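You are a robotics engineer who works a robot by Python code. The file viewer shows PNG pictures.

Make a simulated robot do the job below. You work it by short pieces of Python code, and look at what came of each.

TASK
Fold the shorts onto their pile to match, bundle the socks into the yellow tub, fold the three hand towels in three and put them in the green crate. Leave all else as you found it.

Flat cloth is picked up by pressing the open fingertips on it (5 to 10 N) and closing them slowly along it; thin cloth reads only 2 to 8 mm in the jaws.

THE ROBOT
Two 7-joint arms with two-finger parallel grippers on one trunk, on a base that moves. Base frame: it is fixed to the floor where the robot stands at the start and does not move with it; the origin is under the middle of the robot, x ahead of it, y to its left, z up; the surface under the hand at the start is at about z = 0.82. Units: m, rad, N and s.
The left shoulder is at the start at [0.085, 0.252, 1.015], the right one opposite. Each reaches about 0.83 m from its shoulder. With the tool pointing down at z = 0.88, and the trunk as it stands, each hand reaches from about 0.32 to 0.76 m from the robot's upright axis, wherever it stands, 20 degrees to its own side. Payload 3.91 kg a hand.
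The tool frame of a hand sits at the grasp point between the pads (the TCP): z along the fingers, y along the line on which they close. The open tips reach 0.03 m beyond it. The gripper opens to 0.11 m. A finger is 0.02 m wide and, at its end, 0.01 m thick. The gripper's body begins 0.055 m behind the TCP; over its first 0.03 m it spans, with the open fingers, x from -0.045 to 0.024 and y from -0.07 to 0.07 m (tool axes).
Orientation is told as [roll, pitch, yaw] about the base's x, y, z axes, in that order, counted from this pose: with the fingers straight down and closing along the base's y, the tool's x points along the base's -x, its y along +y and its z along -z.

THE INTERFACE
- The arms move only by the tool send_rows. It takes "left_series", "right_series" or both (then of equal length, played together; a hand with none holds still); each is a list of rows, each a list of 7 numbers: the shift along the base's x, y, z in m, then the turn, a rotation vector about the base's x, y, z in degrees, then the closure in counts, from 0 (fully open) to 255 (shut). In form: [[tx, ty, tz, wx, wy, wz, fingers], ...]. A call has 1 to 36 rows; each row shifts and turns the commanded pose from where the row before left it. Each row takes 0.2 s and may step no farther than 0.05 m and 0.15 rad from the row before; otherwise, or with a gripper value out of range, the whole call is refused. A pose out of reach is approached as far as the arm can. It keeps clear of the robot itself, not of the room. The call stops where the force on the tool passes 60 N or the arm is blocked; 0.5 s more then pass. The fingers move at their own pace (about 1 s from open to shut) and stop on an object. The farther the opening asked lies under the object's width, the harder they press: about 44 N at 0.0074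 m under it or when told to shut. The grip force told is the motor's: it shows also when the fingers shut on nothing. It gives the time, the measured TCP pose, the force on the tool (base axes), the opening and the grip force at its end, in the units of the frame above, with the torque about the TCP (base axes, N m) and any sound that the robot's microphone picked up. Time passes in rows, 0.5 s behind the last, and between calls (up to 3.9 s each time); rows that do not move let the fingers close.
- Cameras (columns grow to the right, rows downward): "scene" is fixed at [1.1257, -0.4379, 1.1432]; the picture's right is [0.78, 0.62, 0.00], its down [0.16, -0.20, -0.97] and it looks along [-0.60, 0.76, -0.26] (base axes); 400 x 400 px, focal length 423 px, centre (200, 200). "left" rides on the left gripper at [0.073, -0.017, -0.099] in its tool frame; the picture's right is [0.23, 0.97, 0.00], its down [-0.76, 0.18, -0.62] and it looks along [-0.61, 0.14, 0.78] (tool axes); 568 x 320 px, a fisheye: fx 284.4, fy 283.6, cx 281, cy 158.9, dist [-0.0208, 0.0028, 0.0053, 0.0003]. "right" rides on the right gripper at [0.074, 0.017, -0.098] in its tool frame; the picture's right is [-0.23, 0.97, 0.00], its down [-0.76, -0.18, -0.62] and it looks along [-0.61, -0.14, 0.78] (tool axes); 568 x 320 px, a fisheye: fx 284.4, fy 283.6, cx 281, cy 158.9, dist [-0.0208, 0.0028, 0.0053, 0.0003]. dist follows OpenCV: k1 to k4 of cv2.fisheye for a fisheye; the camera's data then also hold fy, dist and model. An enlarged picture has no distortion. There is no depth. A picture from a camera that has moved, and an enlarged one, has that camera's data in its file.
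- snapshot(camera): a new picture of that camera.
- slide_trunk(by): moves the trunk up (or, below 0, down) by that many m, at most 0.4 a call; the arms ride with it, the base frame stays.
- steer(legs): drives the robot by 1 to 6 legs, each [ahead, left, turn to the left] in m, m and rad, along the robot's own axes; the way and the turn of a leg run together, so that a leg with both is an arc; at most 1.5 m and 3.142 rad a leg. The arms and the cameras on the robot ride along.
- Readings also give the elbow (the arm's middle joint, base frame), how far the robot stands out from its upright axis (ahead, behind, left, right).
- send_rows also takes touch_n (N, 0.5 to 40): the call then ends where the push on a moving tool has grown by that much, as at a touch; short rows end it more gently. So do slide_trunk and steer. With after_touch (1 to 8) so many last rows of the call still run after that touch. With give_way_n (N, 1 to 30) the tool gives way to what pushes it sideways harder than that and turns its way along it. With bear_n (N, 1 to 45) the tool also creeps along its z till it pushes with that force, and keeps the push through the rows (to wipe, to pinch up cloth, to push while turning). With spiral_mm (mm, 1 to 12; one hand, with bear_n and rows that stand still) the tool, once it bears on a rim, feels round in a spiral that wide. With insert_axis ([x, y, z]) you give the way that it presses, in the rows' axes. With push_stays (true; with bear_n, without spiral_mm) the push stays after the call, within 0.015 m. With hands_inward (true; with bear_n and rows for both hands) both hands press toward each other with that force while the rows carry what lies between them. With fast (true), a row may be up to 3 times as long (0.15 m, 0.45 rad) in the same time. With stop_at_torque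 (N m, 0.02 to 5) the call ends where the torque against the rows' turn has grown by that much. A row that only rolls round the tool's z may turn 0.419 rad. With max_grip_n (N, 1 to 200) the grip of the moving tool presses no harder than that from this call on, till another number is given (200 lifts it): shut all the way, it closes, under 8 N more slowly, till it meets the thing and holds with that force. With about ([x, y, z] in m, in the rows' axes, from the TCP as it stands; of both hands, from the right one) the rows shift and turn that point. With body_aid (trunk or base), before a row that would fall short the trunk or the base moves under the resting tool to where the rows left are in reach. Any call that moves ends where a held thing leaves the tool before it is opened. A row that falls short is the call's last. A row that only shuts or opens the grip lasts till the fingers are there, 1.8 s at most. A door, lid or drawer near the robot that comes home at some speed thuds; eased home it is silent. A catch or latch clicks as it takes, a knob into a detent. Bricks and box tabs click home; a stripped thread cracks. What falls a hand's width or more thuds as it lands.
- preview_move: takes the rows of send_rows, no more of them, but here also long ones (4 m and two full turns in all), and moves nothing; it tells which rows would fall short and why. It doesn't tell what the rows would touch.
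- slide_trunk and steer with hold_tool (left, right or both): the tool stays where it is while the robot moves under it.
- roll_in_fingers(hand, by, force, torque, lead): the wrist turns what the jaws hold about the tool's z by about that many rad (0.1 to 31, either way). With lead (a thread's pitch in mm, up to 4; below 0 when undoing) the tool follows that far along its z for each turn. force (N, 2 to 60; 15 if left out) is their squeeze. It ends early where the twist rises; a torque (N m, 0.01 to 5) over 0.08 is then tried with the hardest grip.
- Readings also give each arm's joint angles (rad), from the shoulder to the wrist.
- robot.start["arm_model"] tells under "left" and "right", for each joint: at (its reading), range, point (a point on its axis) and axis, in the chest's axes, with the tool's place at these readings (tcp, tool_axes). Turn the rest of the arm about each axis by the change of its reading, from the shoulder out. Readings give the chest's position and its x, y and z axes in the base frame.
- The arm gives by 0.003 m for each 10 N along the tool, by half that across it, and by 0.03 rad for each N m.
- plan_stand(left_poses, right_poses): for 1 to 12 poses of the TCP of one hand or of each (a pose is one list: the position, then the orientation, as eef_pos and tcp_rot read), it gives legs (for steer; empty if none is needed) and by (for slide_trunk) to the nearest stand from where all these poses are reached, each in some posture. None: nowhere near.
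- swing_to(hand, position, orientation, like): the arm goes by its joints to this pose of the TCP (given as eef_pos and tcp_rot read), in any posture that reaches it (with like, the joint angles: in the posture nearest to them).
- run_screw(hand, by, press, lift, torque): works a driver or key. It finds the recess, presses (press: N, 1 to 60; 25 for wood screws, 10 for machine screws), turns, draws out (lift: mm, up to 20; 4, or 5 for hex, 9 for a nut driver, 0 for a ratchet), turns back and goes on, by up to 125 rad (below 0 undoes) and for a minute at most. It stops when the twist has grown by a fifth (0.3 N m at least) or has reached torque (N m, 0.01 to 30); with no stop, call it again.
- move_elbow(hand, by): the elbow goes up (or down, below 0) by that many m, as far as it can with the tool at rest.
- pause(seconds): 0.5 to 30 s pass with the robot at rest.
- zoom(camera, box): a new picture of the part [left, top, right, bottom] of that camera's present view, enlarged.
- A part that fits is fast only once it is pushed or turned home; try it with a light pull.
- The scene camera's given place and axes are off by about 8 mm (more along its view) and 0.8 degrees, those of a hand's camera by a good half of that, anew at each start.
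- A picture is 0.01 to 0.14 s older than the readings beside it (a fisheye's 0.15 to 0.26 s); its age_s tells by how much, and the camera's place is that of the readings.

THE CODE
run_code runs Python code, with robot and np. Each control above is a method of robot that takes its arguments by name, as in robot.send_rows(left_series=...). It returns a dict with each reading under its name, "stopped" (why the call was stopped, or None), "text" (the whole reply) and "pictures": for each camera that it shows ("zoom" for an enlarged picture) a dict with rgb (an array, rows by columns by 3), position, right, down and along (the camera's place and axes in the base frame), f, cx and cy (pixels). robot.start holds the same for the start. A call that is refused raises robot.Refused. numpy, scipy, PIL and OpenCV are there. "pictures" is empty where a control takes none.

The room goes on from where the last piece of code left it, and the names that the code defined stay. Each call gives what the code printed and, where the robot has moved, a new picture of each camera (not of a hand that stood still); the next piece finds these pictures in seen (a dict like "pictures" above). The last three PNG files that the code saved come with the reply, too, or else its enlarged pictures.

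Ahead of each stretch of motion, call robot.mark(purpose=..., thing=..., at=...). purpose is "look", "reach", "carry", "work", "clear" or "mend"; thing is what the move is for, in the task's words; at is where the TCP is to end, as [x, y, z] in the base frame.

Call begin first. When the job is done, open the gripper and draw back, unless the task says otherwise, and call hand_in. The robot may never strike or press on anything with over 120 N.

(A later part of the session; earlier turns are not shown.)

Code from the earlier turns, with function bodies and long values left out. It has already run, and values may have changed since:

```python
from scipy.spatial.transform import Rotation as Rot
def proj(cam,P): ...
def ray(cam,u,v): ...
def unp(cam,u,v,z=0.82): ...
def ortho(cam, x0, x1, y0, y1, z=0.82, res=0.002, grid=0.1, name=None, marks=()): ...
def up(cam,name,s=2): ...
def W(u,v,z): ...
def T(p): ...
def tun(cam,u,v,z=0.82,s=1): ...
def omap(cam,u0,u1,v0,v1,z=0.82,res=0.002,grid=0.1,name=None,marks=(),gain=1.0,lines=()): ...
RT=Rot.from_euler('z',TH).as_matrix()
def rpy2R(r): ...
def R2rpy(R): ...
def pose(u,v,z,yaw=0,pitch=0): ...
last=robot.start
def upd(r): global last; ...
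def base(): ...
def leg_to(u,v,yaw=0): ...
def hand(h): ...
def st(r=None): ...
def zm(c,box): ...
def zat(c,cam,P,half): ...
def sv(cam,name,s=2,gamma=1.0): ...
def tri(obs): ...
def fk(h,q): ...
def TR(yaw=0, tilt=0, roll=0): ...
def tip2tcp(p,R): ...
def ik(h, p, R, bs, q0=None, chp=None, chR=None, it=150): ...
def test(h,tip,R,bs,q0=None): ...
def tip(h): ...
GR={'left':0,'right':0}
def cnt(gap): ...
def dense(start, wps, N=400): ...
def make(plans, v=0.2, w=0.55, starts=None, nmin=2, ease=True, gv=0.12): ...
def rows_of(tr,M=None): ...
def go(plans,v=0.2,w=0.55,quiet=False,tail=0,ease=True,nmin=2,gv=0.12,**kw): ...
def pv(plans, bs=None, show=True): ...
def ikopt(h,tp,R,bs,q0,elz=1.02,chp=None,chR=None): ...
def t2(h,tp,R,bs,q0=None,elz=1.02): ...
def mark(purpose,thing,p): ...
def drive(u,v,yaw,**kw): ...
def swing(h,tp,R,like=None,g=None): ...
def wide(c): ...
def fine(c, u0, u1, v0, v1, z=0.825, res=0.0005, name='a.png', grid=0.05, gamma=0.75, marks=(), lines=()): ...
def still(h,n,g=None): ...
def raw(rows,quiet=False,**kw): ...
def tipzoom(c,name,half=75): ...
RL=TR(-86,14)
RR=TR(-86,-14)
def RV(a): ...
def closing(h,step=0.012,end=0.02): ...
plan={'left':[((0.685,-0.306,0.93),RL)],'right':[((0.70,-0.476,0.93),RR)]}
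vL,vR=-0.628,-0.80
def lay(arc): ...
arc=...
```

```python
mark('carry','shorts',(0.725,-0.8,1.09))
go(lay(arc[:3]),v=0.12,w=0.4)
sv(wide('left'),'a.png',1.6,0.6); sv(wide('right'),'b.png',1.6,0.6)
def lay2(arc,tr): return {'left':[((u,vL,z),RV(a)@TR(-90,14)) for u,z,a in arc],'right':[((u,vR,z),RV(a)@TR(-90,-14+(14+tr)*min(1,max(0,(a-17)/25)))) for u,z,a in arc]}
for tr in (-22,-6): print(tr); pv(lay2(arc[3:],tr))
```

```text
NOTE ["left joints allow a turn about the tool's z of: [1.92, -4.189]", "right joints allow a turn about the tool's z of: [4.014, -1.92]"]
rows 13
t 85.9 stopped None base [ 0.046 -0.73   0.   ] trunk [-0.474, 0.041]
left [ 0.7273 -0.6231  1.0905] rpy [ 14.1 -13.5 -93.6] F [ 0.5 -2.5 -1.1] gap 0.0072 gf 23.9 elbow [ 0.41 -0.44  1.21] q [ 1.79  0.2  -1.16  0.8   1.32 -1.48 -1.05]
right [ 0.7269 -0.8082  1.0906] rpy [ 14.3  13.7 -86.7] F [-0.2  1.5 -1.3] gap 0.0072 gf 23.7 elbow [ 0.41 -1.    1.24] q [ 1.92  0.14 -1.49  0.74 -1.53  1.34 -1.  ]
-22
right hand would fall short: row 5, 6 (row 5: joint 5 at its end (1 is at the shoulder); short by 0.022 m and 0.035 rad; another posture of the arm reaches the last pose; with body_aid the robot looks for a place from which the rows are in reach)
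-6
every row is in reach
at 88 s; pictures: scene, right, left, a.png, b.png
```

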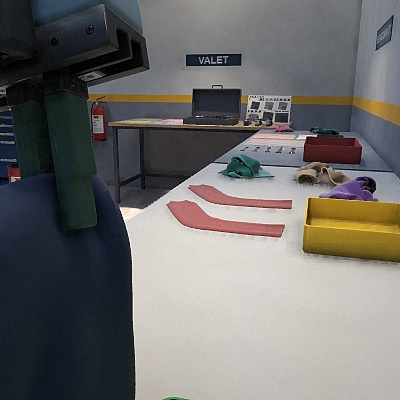

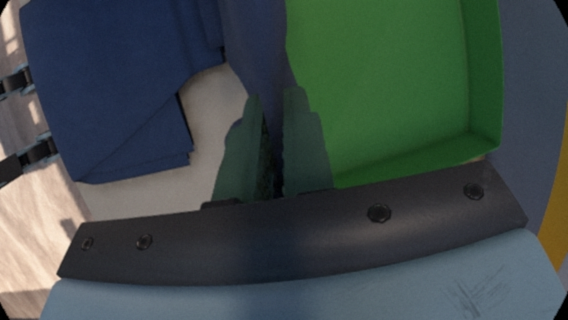

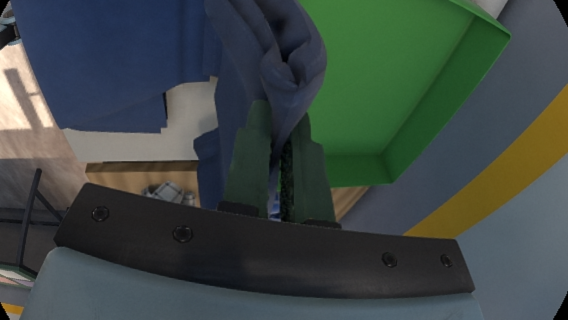

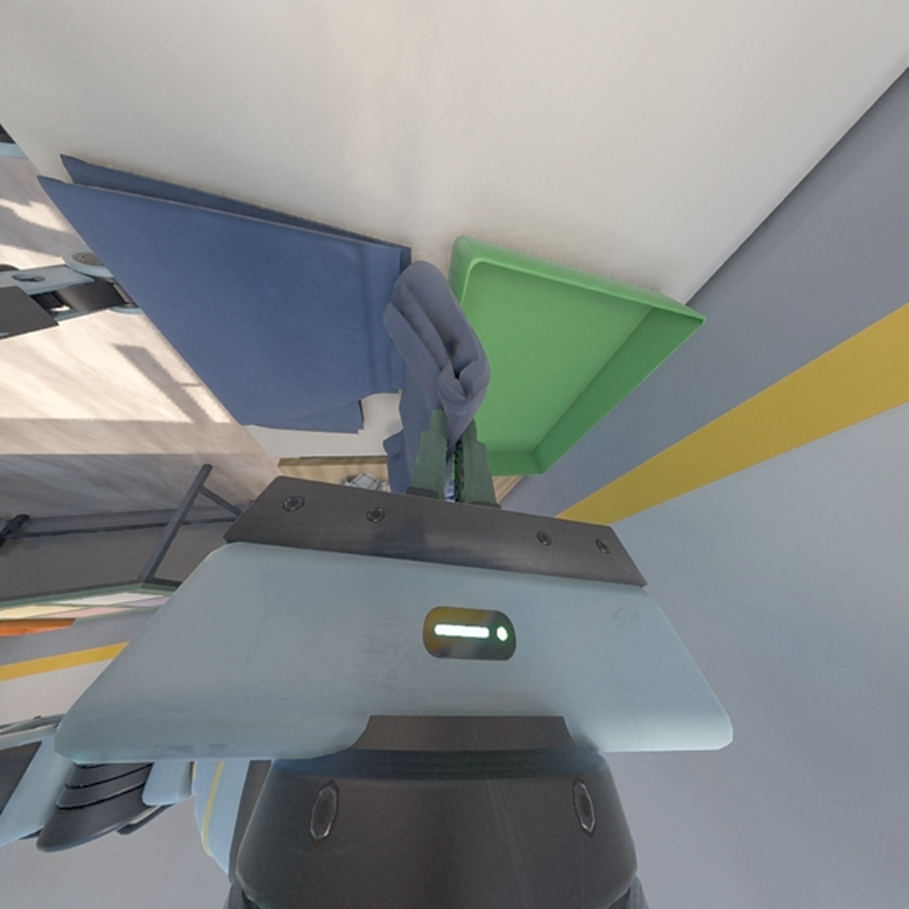

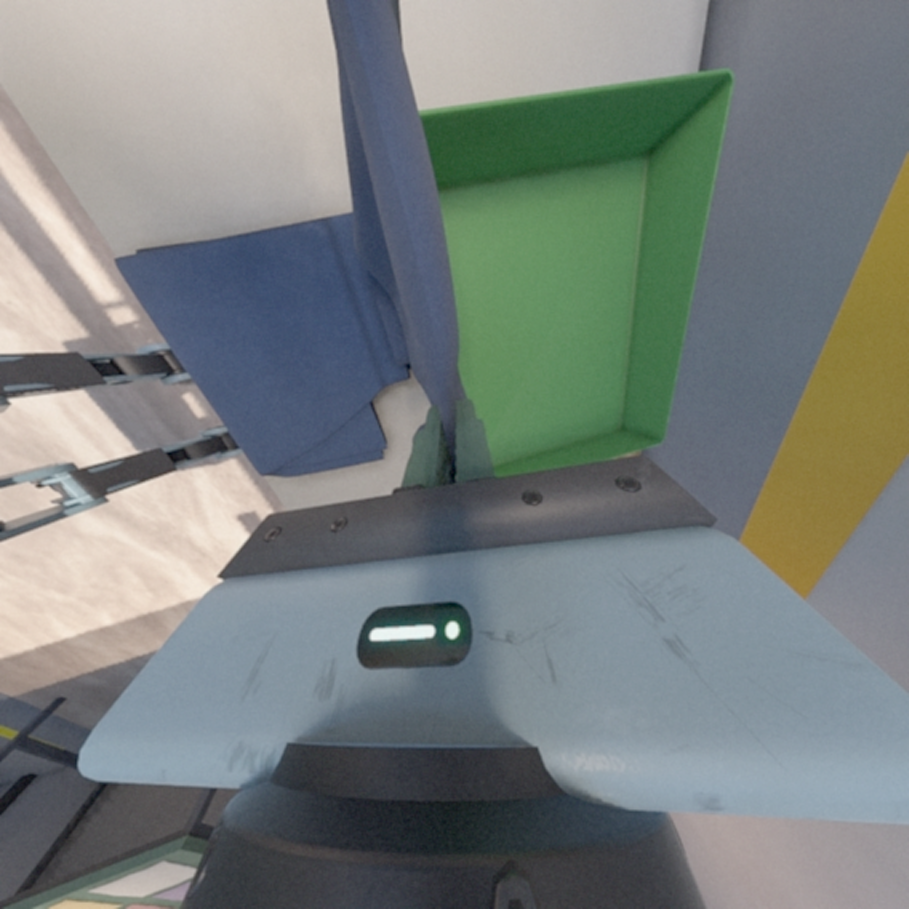

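```python
mark('carry','shorts',(0.457,-0.8,0.9))
go(lay2(arc[3:-1],-6),v=0.11,w=0.4)
fine('left',0.35,0.85,-1.0,-0.5,name='a.png',res=0.0006,z=0.86,gamma=0.6)
sv(wide('left'),'b.png',1.6,0.55); sv(wide('right'),'c.png',1.6,0.55)
```

```text
NOTE ["left joints allow a turn about the tool's z of: [3.84, -3.84]", "right joints allow a turn about the tool's z of: [2.618, -4.014]"]
rows 17
t 92.5 stopped None base [ 0.046 -0.73   0.   ] trunk [-0.474, 0.041]
left [ 0.458  -0.6201  0.8996] rpy [ 45.1  -9.9 -99.7] F [ 1.7 -1.4  0.8] gap 0.0072 gf 23.2 elbow [ 0.27 -0.27  1.04] q [ 1.1   0.77 -1.45  2.26  0.15 -1.26 -0.1 ]
right [ 0.4575 -0.8031  0.9004] rpy [ 44.2   4.1 -85.6] F [ 0.   0.3 -0.4] gap 0.0072 gf 24.1 elbow [ 0.37 -1.11  1.13] q [ 1.6   0.48 -1.96  2.19 -2.84  1.45  0.36]
at 93 s; pictures: scene, right, left, a.png, b.png, c.png
```

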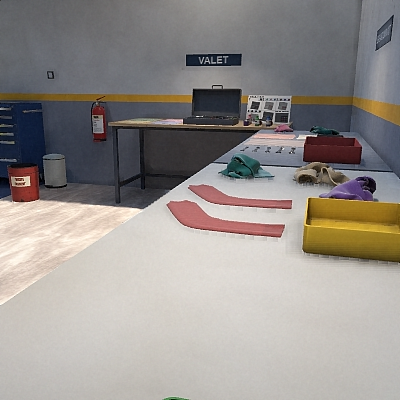

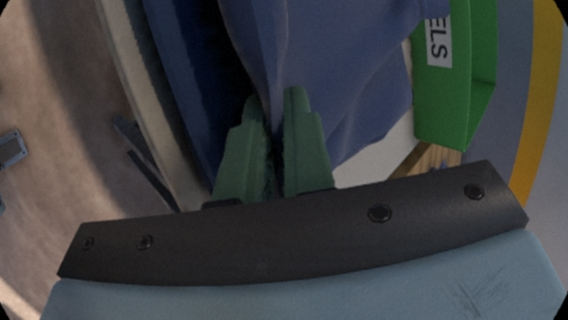

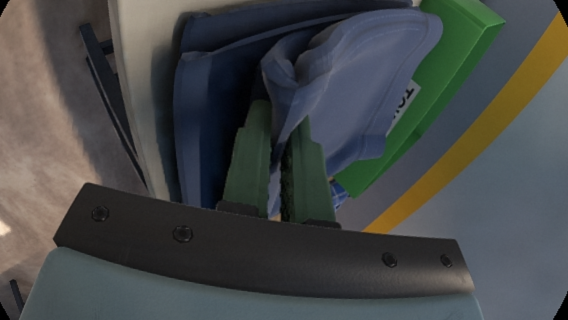

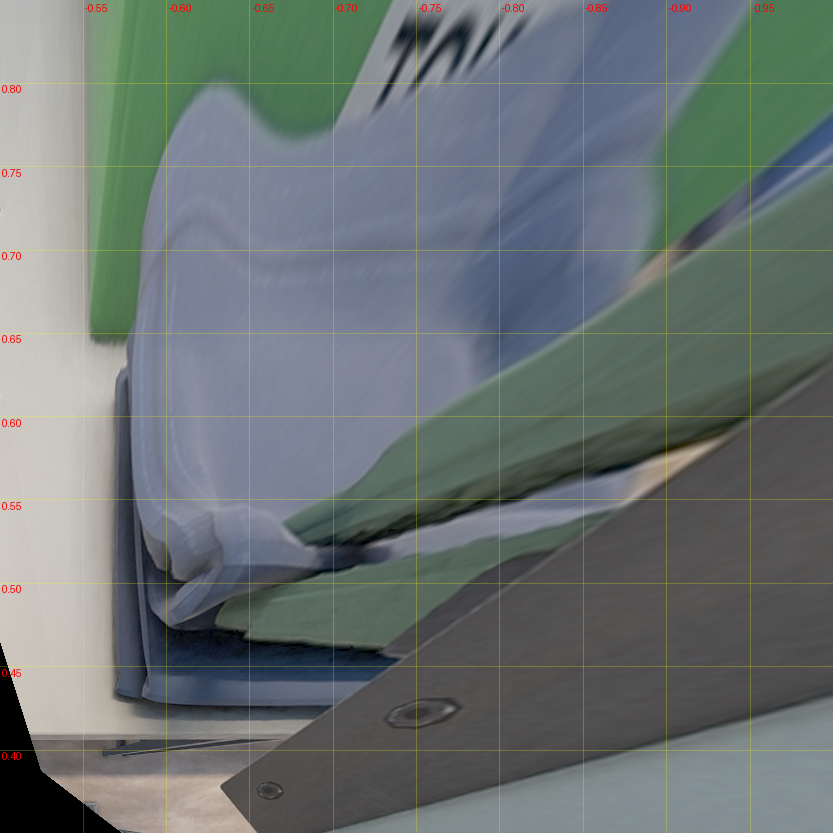

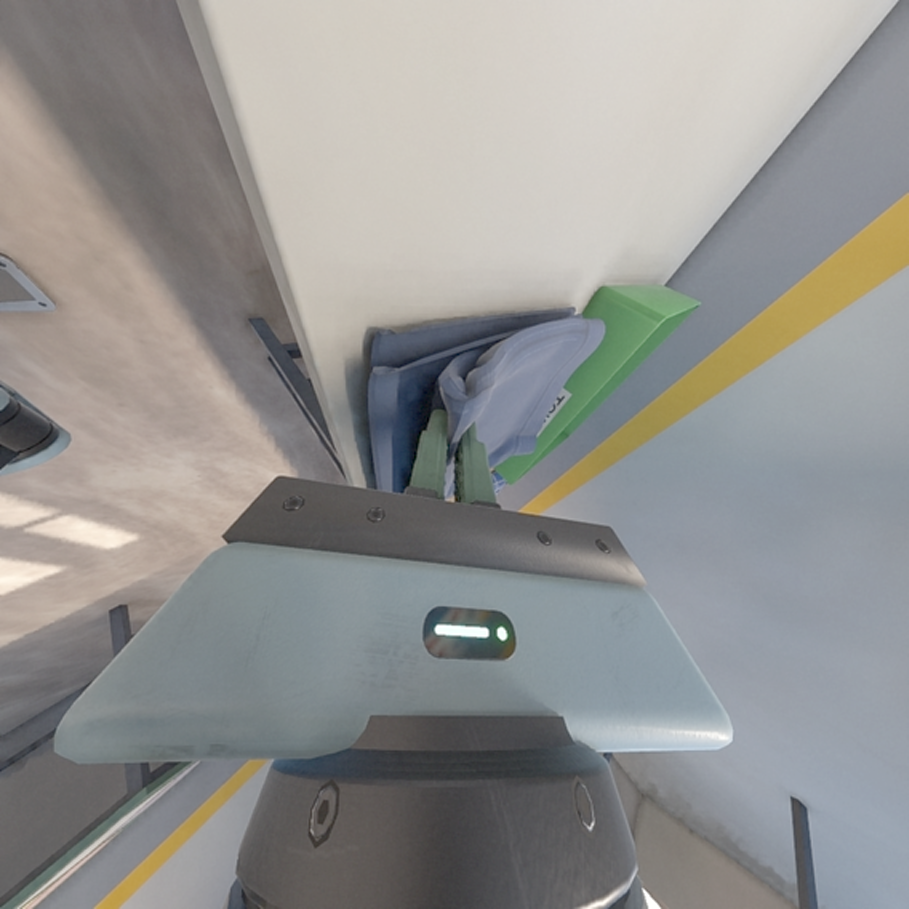

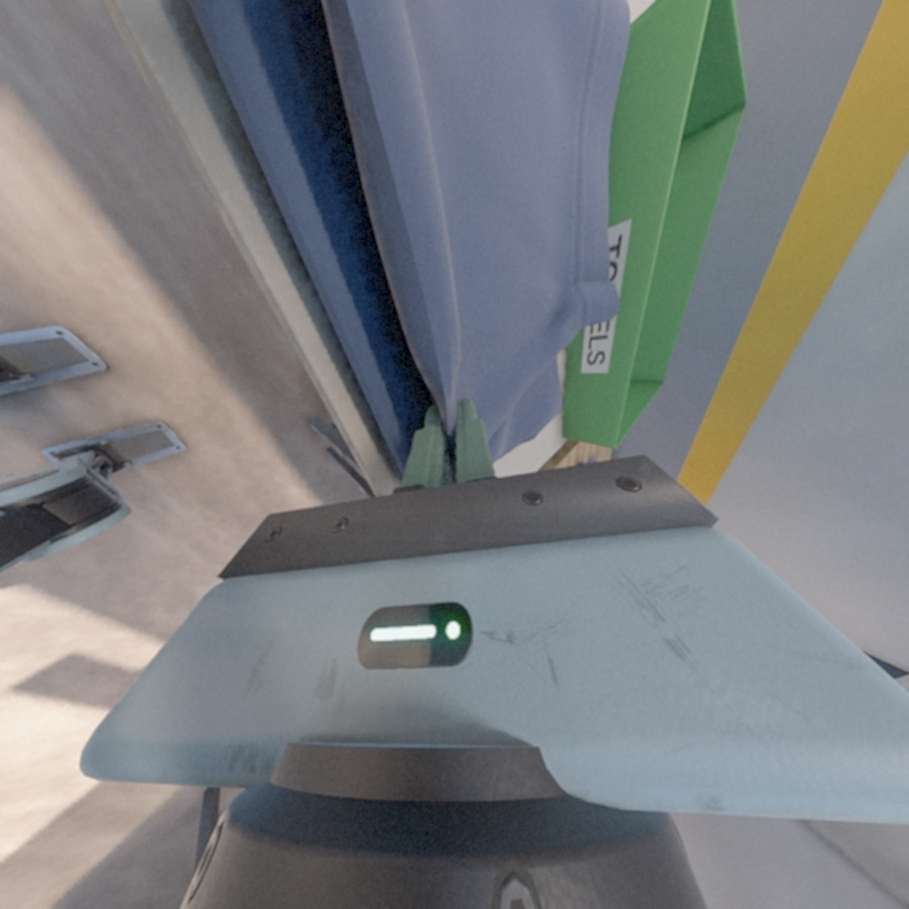

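```python
mark('clear','shorts',(0.47,-0.85,1.05))
g=cnt(0.035)
pl=lay2([(0.435,0.92,42)],-6)
plan={'left':[pl['left'][0],((0.44,-0.60,0.98),RV(20)@TR(-75,10)),((0.47,-0.56,1.04),TR(-50,5))],'right':[pl['right'][0],((0.44,-0.82,0.98),RV(20)@TR(-60,-3)),((0.47,-0.83,1.04),TR(-20,0))]}
if 'every row' in pv(plan):
    raw({h:[[0,0,0,0,0,0,g]] for h in ('left','right')},quiet=True)
    go(plan,v=0.15,w=0.6)
    fine('right',0.35,0.85,-1.0,-0.5,name='a.png',res=0.0006,z=0.865,gamma=0.6); fine('left',0.35,0.85,-1.0,-0.5,name='b.png',res=0.0006,z=0.865,gamma=0.6)
```

```text
every row is in reach
NOTE ['left_mean force: [2.06, -0.15, 0.79]', 'right_mean force: [-0.19, -0.38, -0.49]', "left joints allow a turn about the tool's z of: [3.84, -3.84]", "right joints allow a turn about the tool's z of: [2.618, -4.014]"]
NOTE ["left joints allow a turn about the tool's z of: [3.316, -2.618]", "right joints allow a turn about the tool's z of: [4.887, -1.571]"]
rows 15
t 96.9 stopped None base [ 0.046 -0.73   0.   ] trunk [-0.474, 0.041]
left [ 0.4683 -0.5581  1.0695] rpy [ -0.   -5.1 -50.2] F [ 0.2  0.1 -0.1] gap 0.0351 gf 0.1 elbow [ 0.34 -0.27  1.17] q [ 1.62  0.75 -1.16  2.05  1.49 -1.79  0.37]
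right [ 0.4697 -0.8306  1.0699] rpy [  0.2   0.  -20.2] F [ 0.2  0.1 -0.5] gap 0.0351 gf 0.0 elbow [ 0.38 -1.13  1.27] q [ 2.04  0.52 -1.66  1.9  -1.42  1.52 -1.42]
at 97 s; pictures: scene, right, left, a.png, b.png
```

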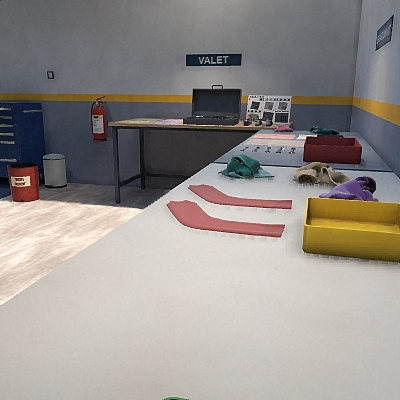

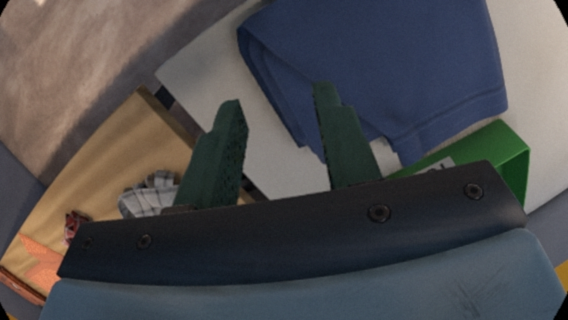

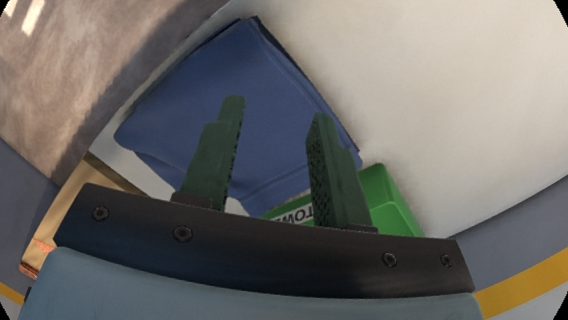

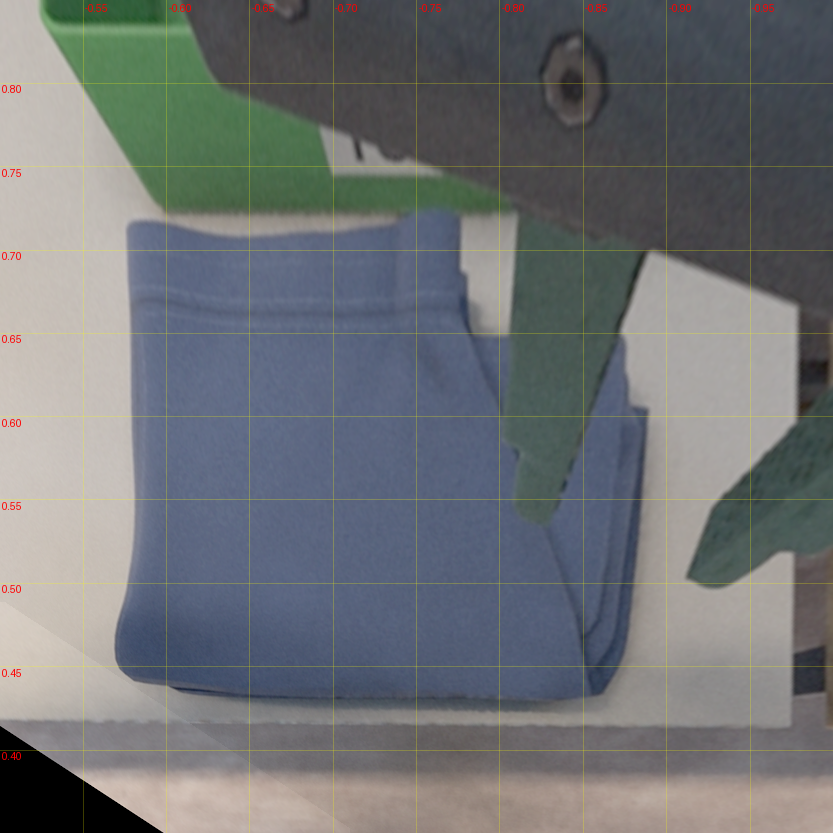

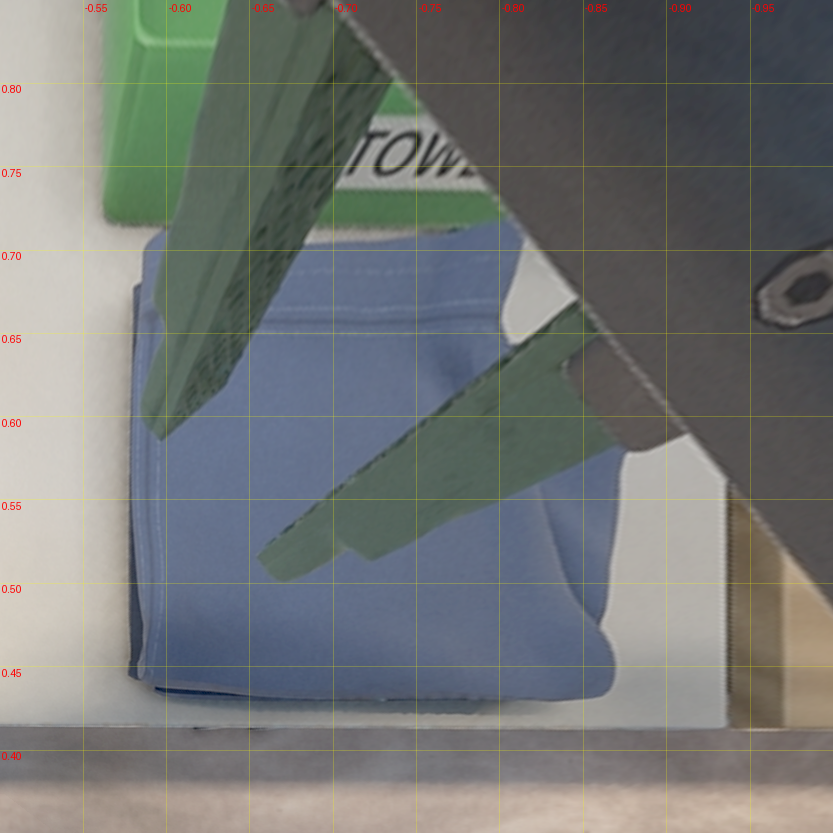

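```python
CH_R=np.array(last['chest axes']).T; _x,_y,_h=last['robot x, y, heading']; _Rb=Rot.from_euler('z',_h).as_matrix()
CH_R=_Rb.T@CH_R; CH_P=_Rb.T@(np.array(last['chest position'])-[_x,_y,0]); print(CH_P,CH_R.round(3),last['stands out'])
cA=np.array([0.762,0.122]); tA=np.array([0.504,0.277]); d=np.array([0.003,0.232])
def sockplan(RRs,RLs):
    return {'right':[((0.70,0.12,0.95),RRs),((*cA,0.825),RRs),((*(cA+d*0.5),0.94),RRs),((*(cA+d),0.83),RRs)],'left':[((0.5,0.3,0.95),RLs),((*tA,0.825),RLs),((*(tA+d*0.5),0.94),RLs),((*(tA+d),0.83),RLs)]}
for B in [(0.13,0.27,15),(0.13,0.30,20),(0.14,0.24,20)]:
    print(B); pv(sockplan(TR(-90,-12),TR(32,0)),B)
```

```text
[ 0.01398921 -0.00255187  1.2245    ] [[ 0.959  0.001  0.285]
 [-0.001  1.    -0.   ]
 [-0.285  0.     0.958]] [0.48, 0.28, 0.53, 0.46]
(0.13, 0.27, 15)
every row is in reach
(0.13, 0.3, 20)
every row is in reach
(0.14, 0.24, 20)
every row is in reach
at 97 s; pictures: scene
```

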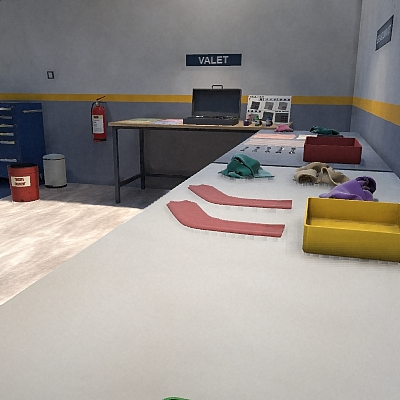

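```python
mark('reach','socks',(0.75,0.12,0.97))
drive(0.14,0.24,20)
g5=cnt(0.05)
plan={'right':[((0.74,0.125,0.94),TR(-90,-10),g5)],'left':[((0.50,0.30,0.94),TR(32,0),g5)]}
if 'every row' in pv(plan): go(plan,v=0.2,w=0.7)
fine('right',0.4,0.95,-0.05,0.65,name='a.png',res=0.0007,z=0.825); fine('left',0.4,0.95,-0.05,0.65,name='b.png',res=0.0007,z=0.825);
```

```text
every row is in reach
NOTE ["left joints allow a turn about the tool's z of: [4.712, -1.222]", "right joints allow a turn about the tool's z of: [3.491, -2.443]"]
rows 13
t 109.0 stopped None base [0.132 0.199 0.352] trunk [-0.473, 0.041]
left [0.5001 0.2988 0.9703] rpy [-0.  -0.2 32.2] F [-0.3  0.   0. ] gap 0.0501 gf 0.0 elbow [0.37 0.58 1.11] q [ 1.52  0.15 -1.39  1.79  1.26 -1.76  1.79]
right [0.74   0.1199 0.9696] rpy [ -0.  10. -90.] F [ 0.1 -0.2 -0.3] gap 0.0501 gf 0.0 elbow [ 0.56 -0.16  1.21] q [ 1.84  0.85 -1.74  1.54 -1.48  1.25 -0.55]
at 109 s; pictures: scene, right, left, a.png, b.png
```

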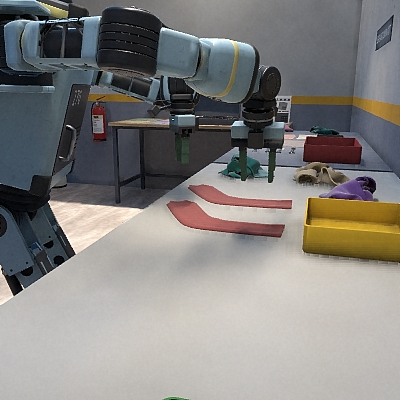

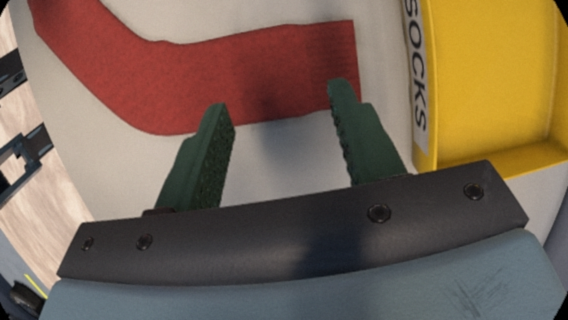

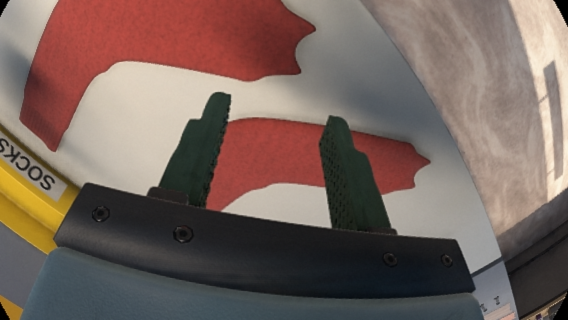

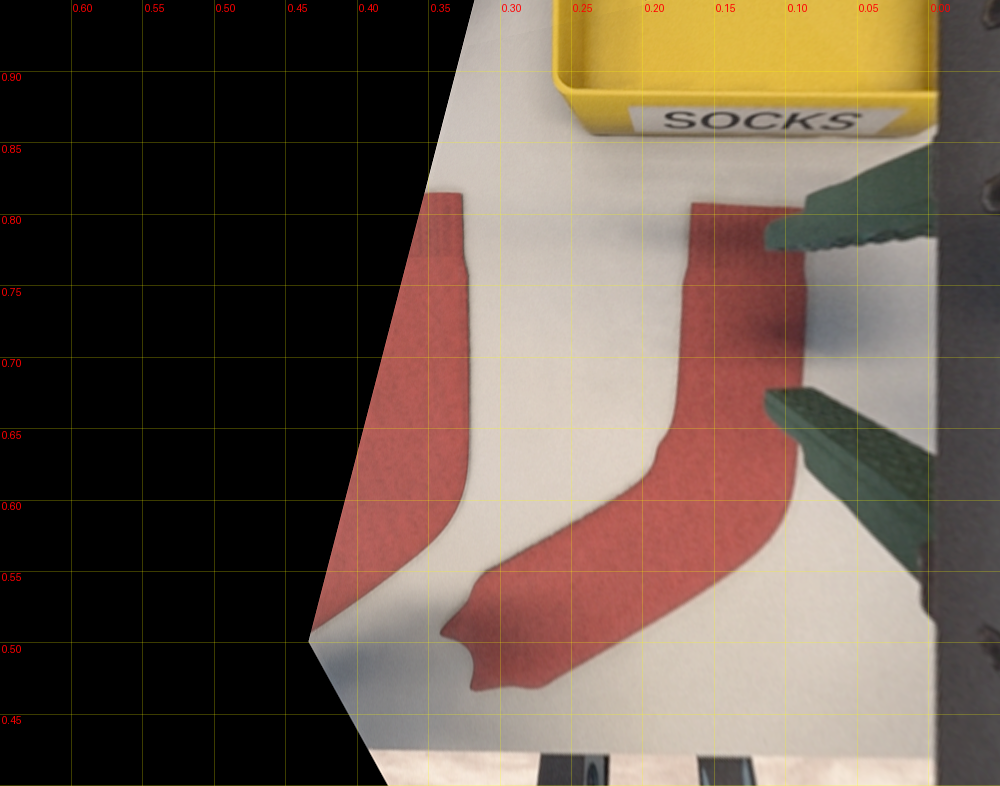

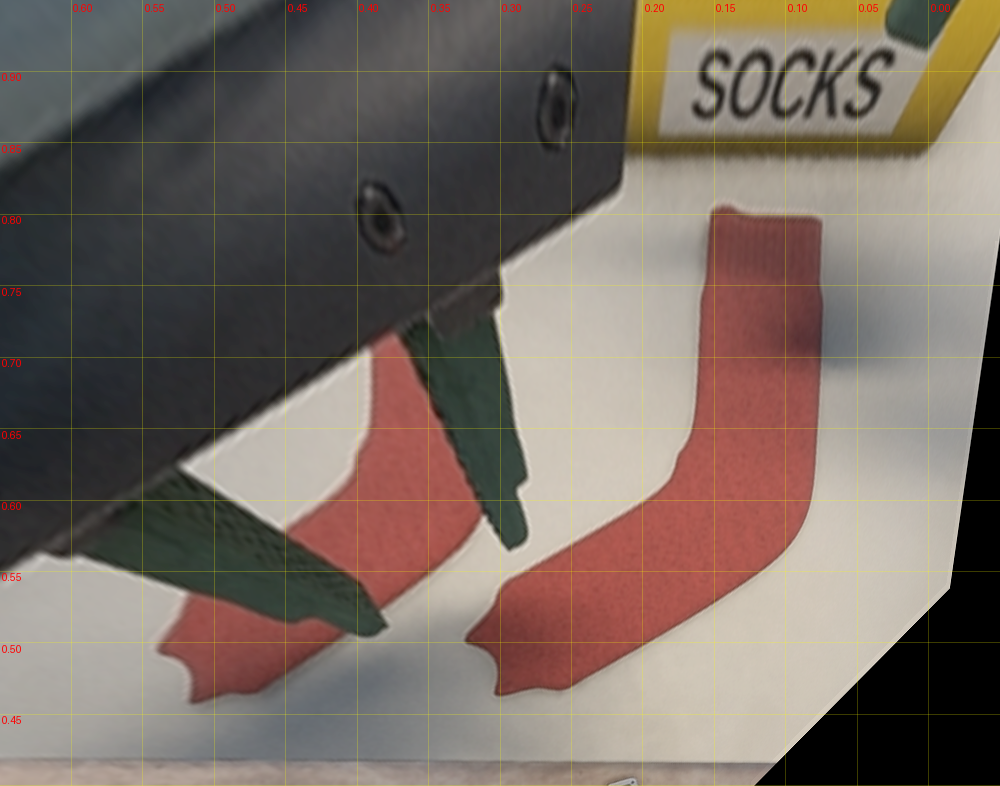

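```python
cA=np.array([0.765,0.127]); tA=np.array([0.508,0.265]); dc=np.array([0.005,0.229]); dt=np.array([-0.005,0.215])
ac=np.array([-1.,0]); at=np.array([0.5,-0.866])   # inward along the sock at the cuff and the toe
RRs=TR(-90,-10); RLs=TR(30,0)
t=pv({'right':[((*cA,0.825),RRs),((*(cA+dc*0.5),0.93),RRs),((*(cA+dc),0.83),RRs)],'left':[((*tA,0.825),RLs),((*(tA+dt*0.5),0.93),RLs),((*(tA+dt),0.83),RLs)]})
def press(hs,F=7,n=4,dz=-0.002,hold=2): return raw({h:[[0,0,dz,0,0,0,GR[h]]]*n+still(h,hold) for h in hs},bear_n=F,insert_axis=[0,0,-1],quiet=True)
def pinchrows(h,inw=None,n=6,end=0.014,g0=None):
    g0=0.11*(1-GR[h]/255); gs=np.r_[np.linspace(g0,end,n+1)[1:],0,0,0]; rows=[]; prev=g0
    for g in gs:
        gg=max(g,0.006); s=np.zeros(3) if inw is None else RT@np.r_[np.array(inw)*(prev-gg)/2,0]; prev=gg
        rows.append([*map(float,s),0,0,0,float(round(cnt(g)))])
    return rows
if 'every row' in t:
    mark('reach','socks',(*cA,0.855))
    go({'right':[((*cA,0.836),RRs)],'left':[((*tA,0.834),RLs)]},v=0.12,quiet=True)
    press(('left','right')); st()
    mark('work','socks',(*(cA+0.022*ac),0.855))
    raw({'right':pinchrows('right',ac),'left':pinchrows('left',at)},bear_n=7,insert_axis=[0,0,-1])
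```

```text
every row is in reach
NOTE ["left joints allow a turn about the tool's z of: [4.712, -1.745]", "right joints allow a turn about the tool's z of: [3.665, -2.269]"]
NOTE ['left_mean force: [0.26, 0.75, 10.27]', 'right_mean force: [0.83, -0.97, 9.45]', "left joints allow a turn about the tool's z of: [4.712, -1.745]", "right joints allow a turn about the tool's z of: [3.665, -2.269]"]
t 112.5 stopped None base [0.132 0.199 0.352] trunk [-0.473, 0.041]
left [0.5075 0.2647 0.8527] rpy [-0.3  0.2 30. ] F [-0.3  0.9  7.3] gap 0.0474 gf 1.0 elbow [0.36 0.54 1.06] q [ 1.36  0.06 -1.55  1.57  1.08 -1.56  1.68]
right [0.7651 0.1222 0.8567] rpy [  0.2  10.1 -89.9] F [ 0.  -1.3  6.4] gap 0.0492 gf 0.0 elbow [ 0.57 -0.12  1.15] q [ 1.64  0.73 -1.75  1.27 -1.52  1.07 -0.69]
NOTE ['left_mean force: [-1.32, 1.14, 7.12]', 'right_mean force: [1.65, 0.49, 6.42]', "left joints allow a turn about the tool's z of: [4.712, -1.745]", "right joints allow a turn about the tool's z of: [3.491, -2.269]"]
t 114.6 stopped None base [0.132 0.199 0.352] trunk [-0.473, 0.041]
left [0.5184 0.2464 0.8527] rpy [-0.  -0.2 29.6] F [-0.9  1.5  7.1] gap 0.0054 gf 9.2 elbow [0.37 0.51 1.06] q [ 1.36 -0.01 -1.55  1.49  1.07 -1.56  1.66]
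right [0.7438 0.1231 0.8566] rpy [  0.3  10.2 -89.9] F [ 1.7 -0.1  6.3] gap 0.0045 gf 8.5 elbow [ 0.57 -0.14  1.16] q [ 1.64  0.77 -1.76  1.39 -1.57  1.05 -0.61]
tips {'right': array([0.744 , 0.1284, 0.8271]), 'left': array([0.5185, 0.2464, 0.8227])}
at 115 s; pictures: scene, right, left
```

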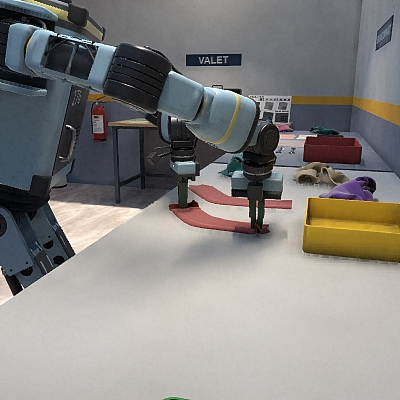

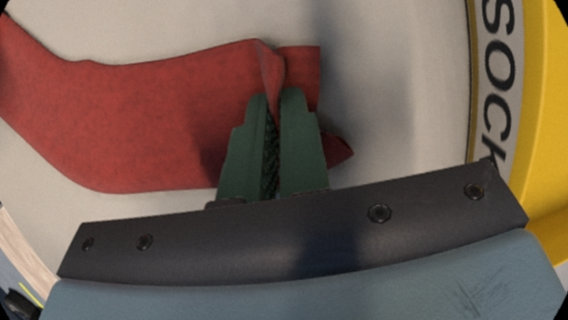

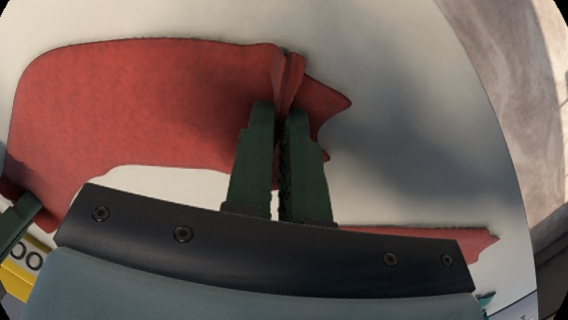

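```python
c0=tip('right')[0][:2]; t0=tip('left')[0][:2]
prof=[(0.08,0.885),(0.35,0.925),(0.65,0.91),(0.9,0.865),(1.0,0.838)]
plan={'right':[((*(c0+dc*s),z+0.003),RRs) for s,z in prof],'left':[((*(t0+dt*s),z),RLs) for s,z in prof]}
mark('carry','socks',(*(c0+dc),0.87))
if 'every row' in pv(plan): go(plan,v=0.12)
fine('right',0.4,0.9,0.15,0.65,name='a.png',res=0.0006,z=0.83); fine('left',0.4,0.9,0.15,0.65,name='b.png',res=0.0006,z=0.83);
sv(zm('scene',[170,150,310,250]),'c.png',2,0.8)
```

```text
every row is in reach
NOTE ["left joints allow a turn about the tool's z of: [4.363, -2.094]", "right joints allow a turn about the tool's z of: [3.665, -2.269]"]
rows 15
t 118.1 stopped None base [0.132 0.199 0.352] trunk [-0.473, 0.041]
left [0.5131 0.4611 0.8648] rpy [ 0.1  0.3 30.1] F [-0.1 -0.1  0.2] gap 0.0054 gf 9.3 elbow [0.29 0.67 1.08] q [ 1.37  0.52 -1.43  1.72  1.14 -1.53  1.36]
right [0.7468 0.3517 0.8667] rpy [ -0.3   9.6 -89.9] F [ 0.2 -0.2 -0.3] gap 0.0045 gf 7.6 elbow [0.56 0.09 1.14] q [ 1.62  0.07 -1.68  0.68 -1.52  1.17 -0.63]
at 118 s; pictures: scene, right, left, a.png, b.png, c.png
```

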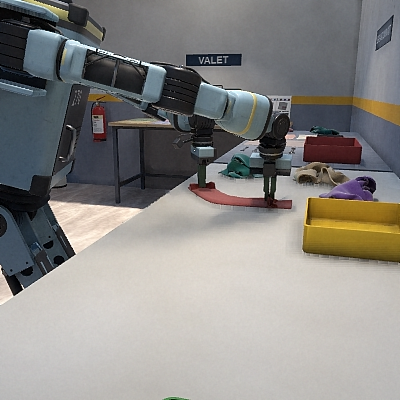

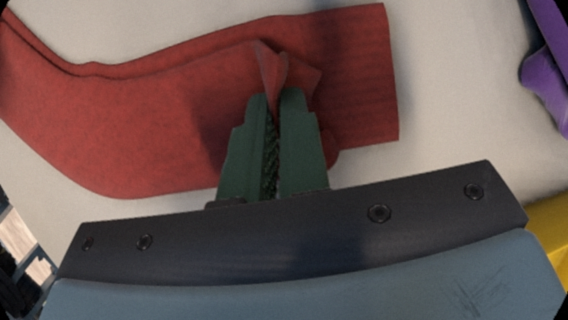

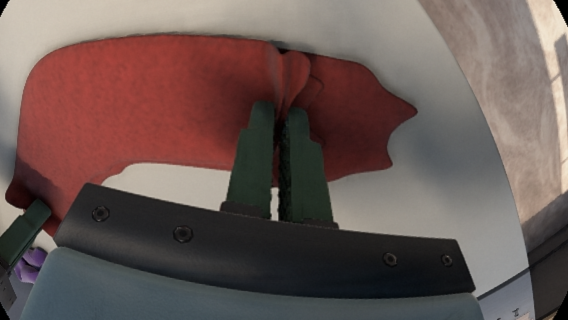

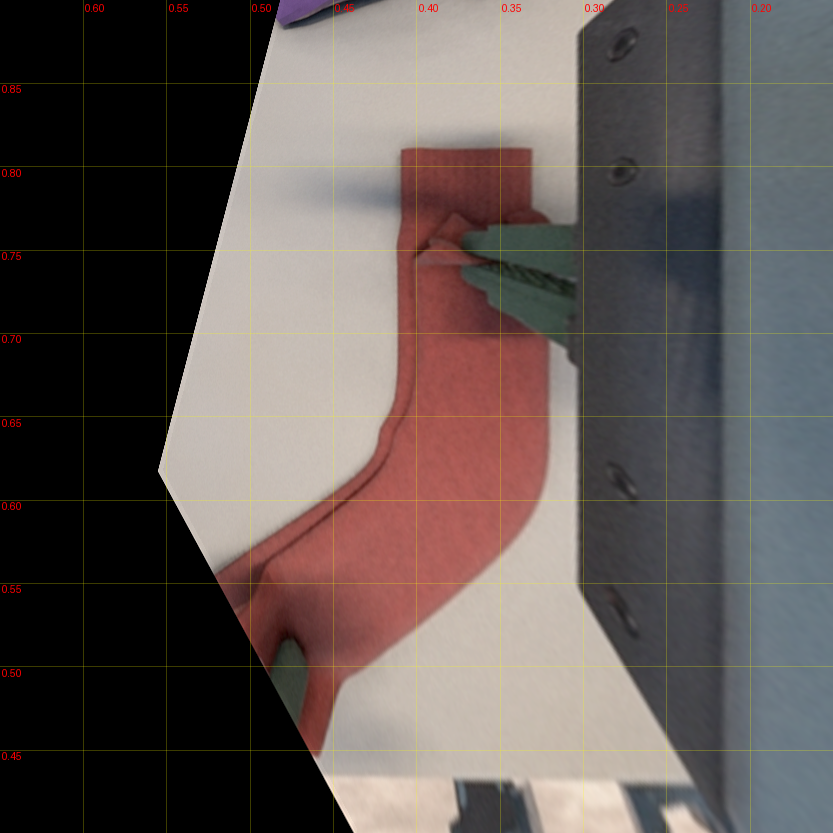

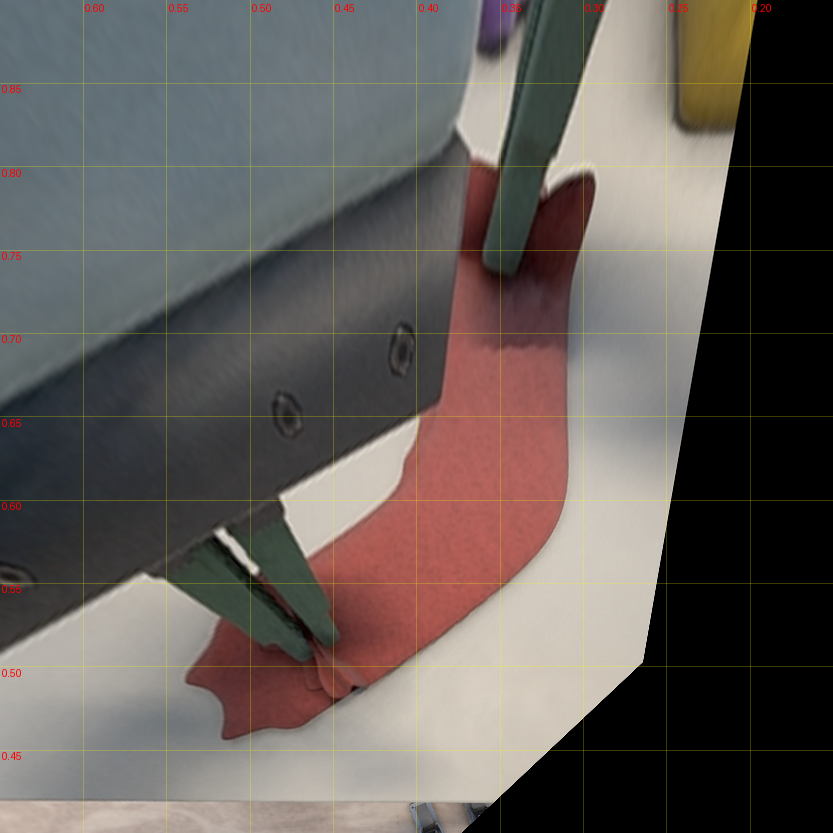

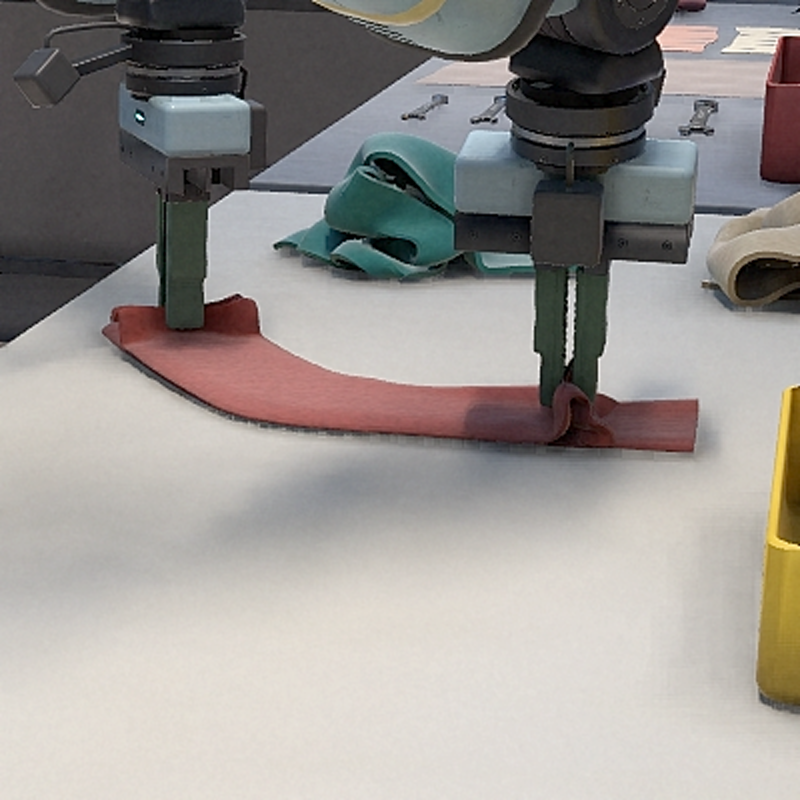

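```python
def unpinch(h,inw,g1=0.05,n=4,extra=np.zeros(3)):
    rows=[]; prev=0.006
    for g in np.linspace(0.006,g1,n+1)[1:]:
        s=RT@(np.r_[-np.array(inw)*(g-prev)/2*1.25,0]+np.array(extra)/n); prev=g
        rows.append([*map(float,s),0,0,0,float(round(cnt(g)))])
    return rows
mark('clear','socks',(0.60,0.365,0.95))
raw({'right':[[*map(float,W(0,0.005,-0.002)),0,0,0,255]]+unpinch('right',ac),'left':[[*map(float,W(0,0.002,-0.003)),0,0,0,255]]+unpinch('left',at)},quiet=True)
RH=TR(-119,-25); g10=cnt(0.10)
plan={'right':[((0.775,0.357,0.89),None,None),((0.62,0.34,0.94),RH,g10)],'left':[((0.50,0.49,0.89),None,None),((0.52,0.60,1.04),TR(25,5),None)]}
if 'every row' in pv(plan): go(plan,v=0.16)
fine('right',0.4,0.9,0.15,0.65,name='a.png',res=0.0006,z=0.83)
sv(zm('scene',[170,150,310,250]),'c.png',2,0.8)
```

```text
NOTE ['right hand out of reach, approached as far as the arm can: row 5 (row 5: the arm is stretched; short by 0.008 m and 0.0 rad)', "left joints allow a turn about the tool's z of: [4.363, -2.094]", "right joints allow a turn about the tool's z of: [3.84, -2.094]"]
every row is in reach
NOTE ["left joints allow a turn about the tool's z of: [4.014, -1.92]", "right joints allow a turn about the tool's z of: [3.142, -4.014]"]
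rows 9
t 121.9 stopped None base [0.132 0.199 0.352] trunk [-0.473, 0.041]
left [0.5172 0.5994 1.0693] rpy [ 0.  -4.8 25.2] F [-0.  -0.1  0. ] gap 0.0495 gf 0.1 elbow [0.24 0.74 1.19] q [ 1.7   0.8  -1.23  1.79  1.43 -1.77  1.03]
right [0.6146 0.3279 0.9674] rpy [   0.   25. -119.] F [ 0.3 -0.5 -0.5] gap 0.0999 gf 0.2 elbow [ 0.59 -0.04  1.2 ] q [ 1.82  0.5  -1.76  1.85 -1.96  1.05  0.76]
at 122 s; pictures: scene, right, left, a.png, c.png
```

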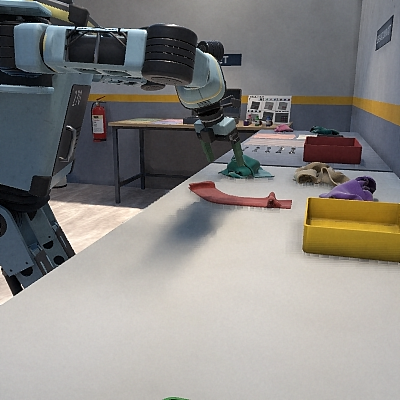

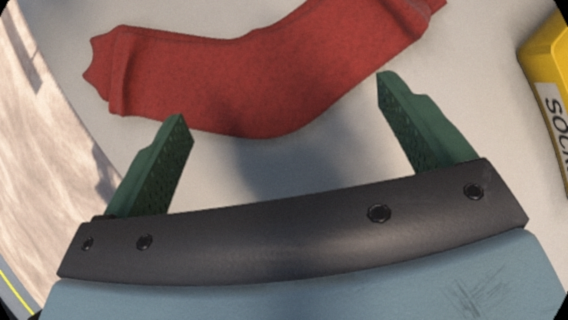

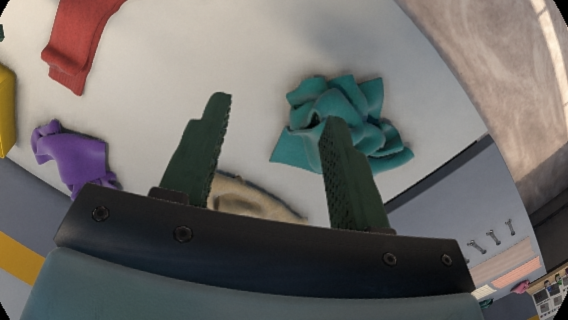

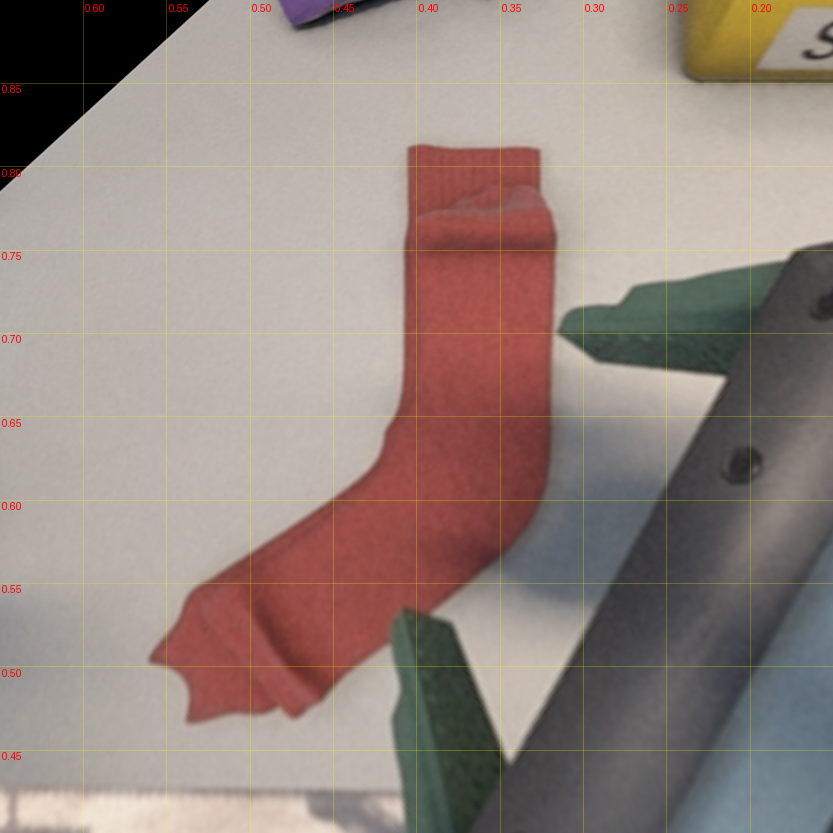

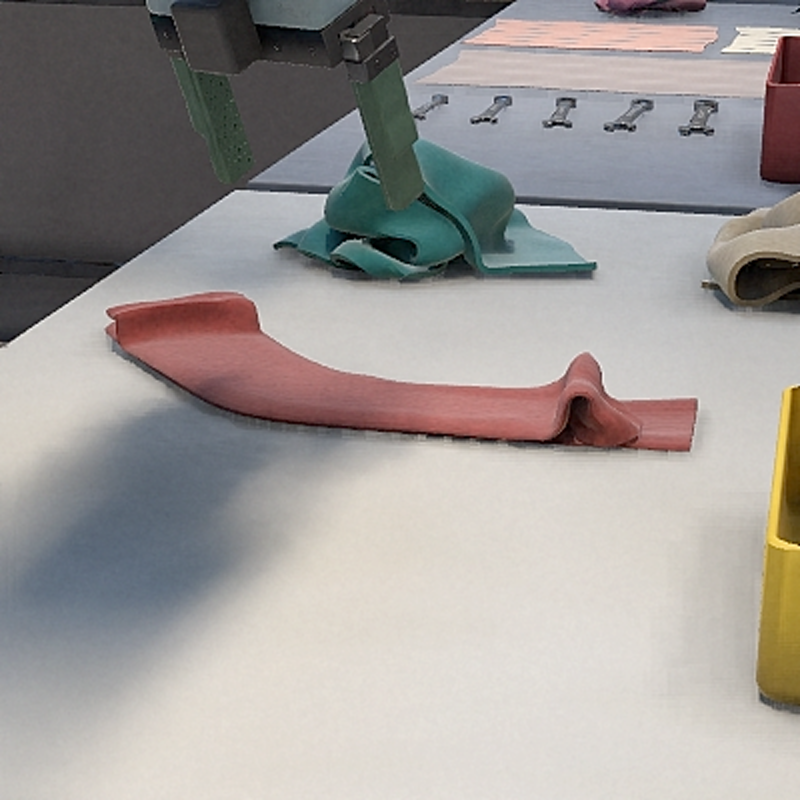

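```python
hc=(0.61,0.379)
mark('reach','socks',(*hc,0.855))
go({'right':[((*hc,0.84),RH)]},v=0.12,quiet=True)
press(('right',),F=8,n=4); print(tip('right')[0])
mark('work','socks',(*hc,0.855))
raw({'right':pinchrows('right',None,n=8,end=0.02)+[[0,0,0,0,0,0,255]]},bear_n=8,insert_axis=[0,0,-1])
sv(zm('scene',[170,150,310,250]),'c.png',2,0.8)
```

```text
NOTE ["right joints allow a turn about the tool's z of: [2.967, -4.363]"]
NOTE ['left_mean force: [0.16, 0.02, 0.0]', 'right_mean force: [0.44, -1.22, 12.12]', "right joints allow a turn about the tool's z of: [2.967, -4.363]"]
[0.60987567 0.37998724 0.82978306]
NOTE ['left_mean force: [0.05, 0.01, -0.01]', 'right_mean force: [0.27, -0.13, 7.91]', "right joints allow a turn about the tool's z of: [2.967, -4.363]"]
t 129.6 stopped None base [0.132 0.199 0.352] trunk [-0.473, 0.041]
left [0.5167 0.5991 1.0697] rpy [ 0.  -4.8 25.3] F [ 0.1 -0.   0. ] gap 0.0495 gf 0.1 elbow [0.24 0.74 1.19] q [ 1.7   0.8  -1.23  1.79  1.43 -1.77  1.03]
right [0.6038 0.3696 0.8569] rpy [   0.    25.1 -118.8] F [-0.3  0.   7.2] gap 0.0087 gf 44.0 elbow [0.58 0.01 1.14] q [ 1.63  0.32 -1.84  1.61 -2.15  0.91  0.81]
tips {'right': array([0.6099, 0.3807, 0.8297])}
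at 130 s; pictures: scene, right, c.png
```

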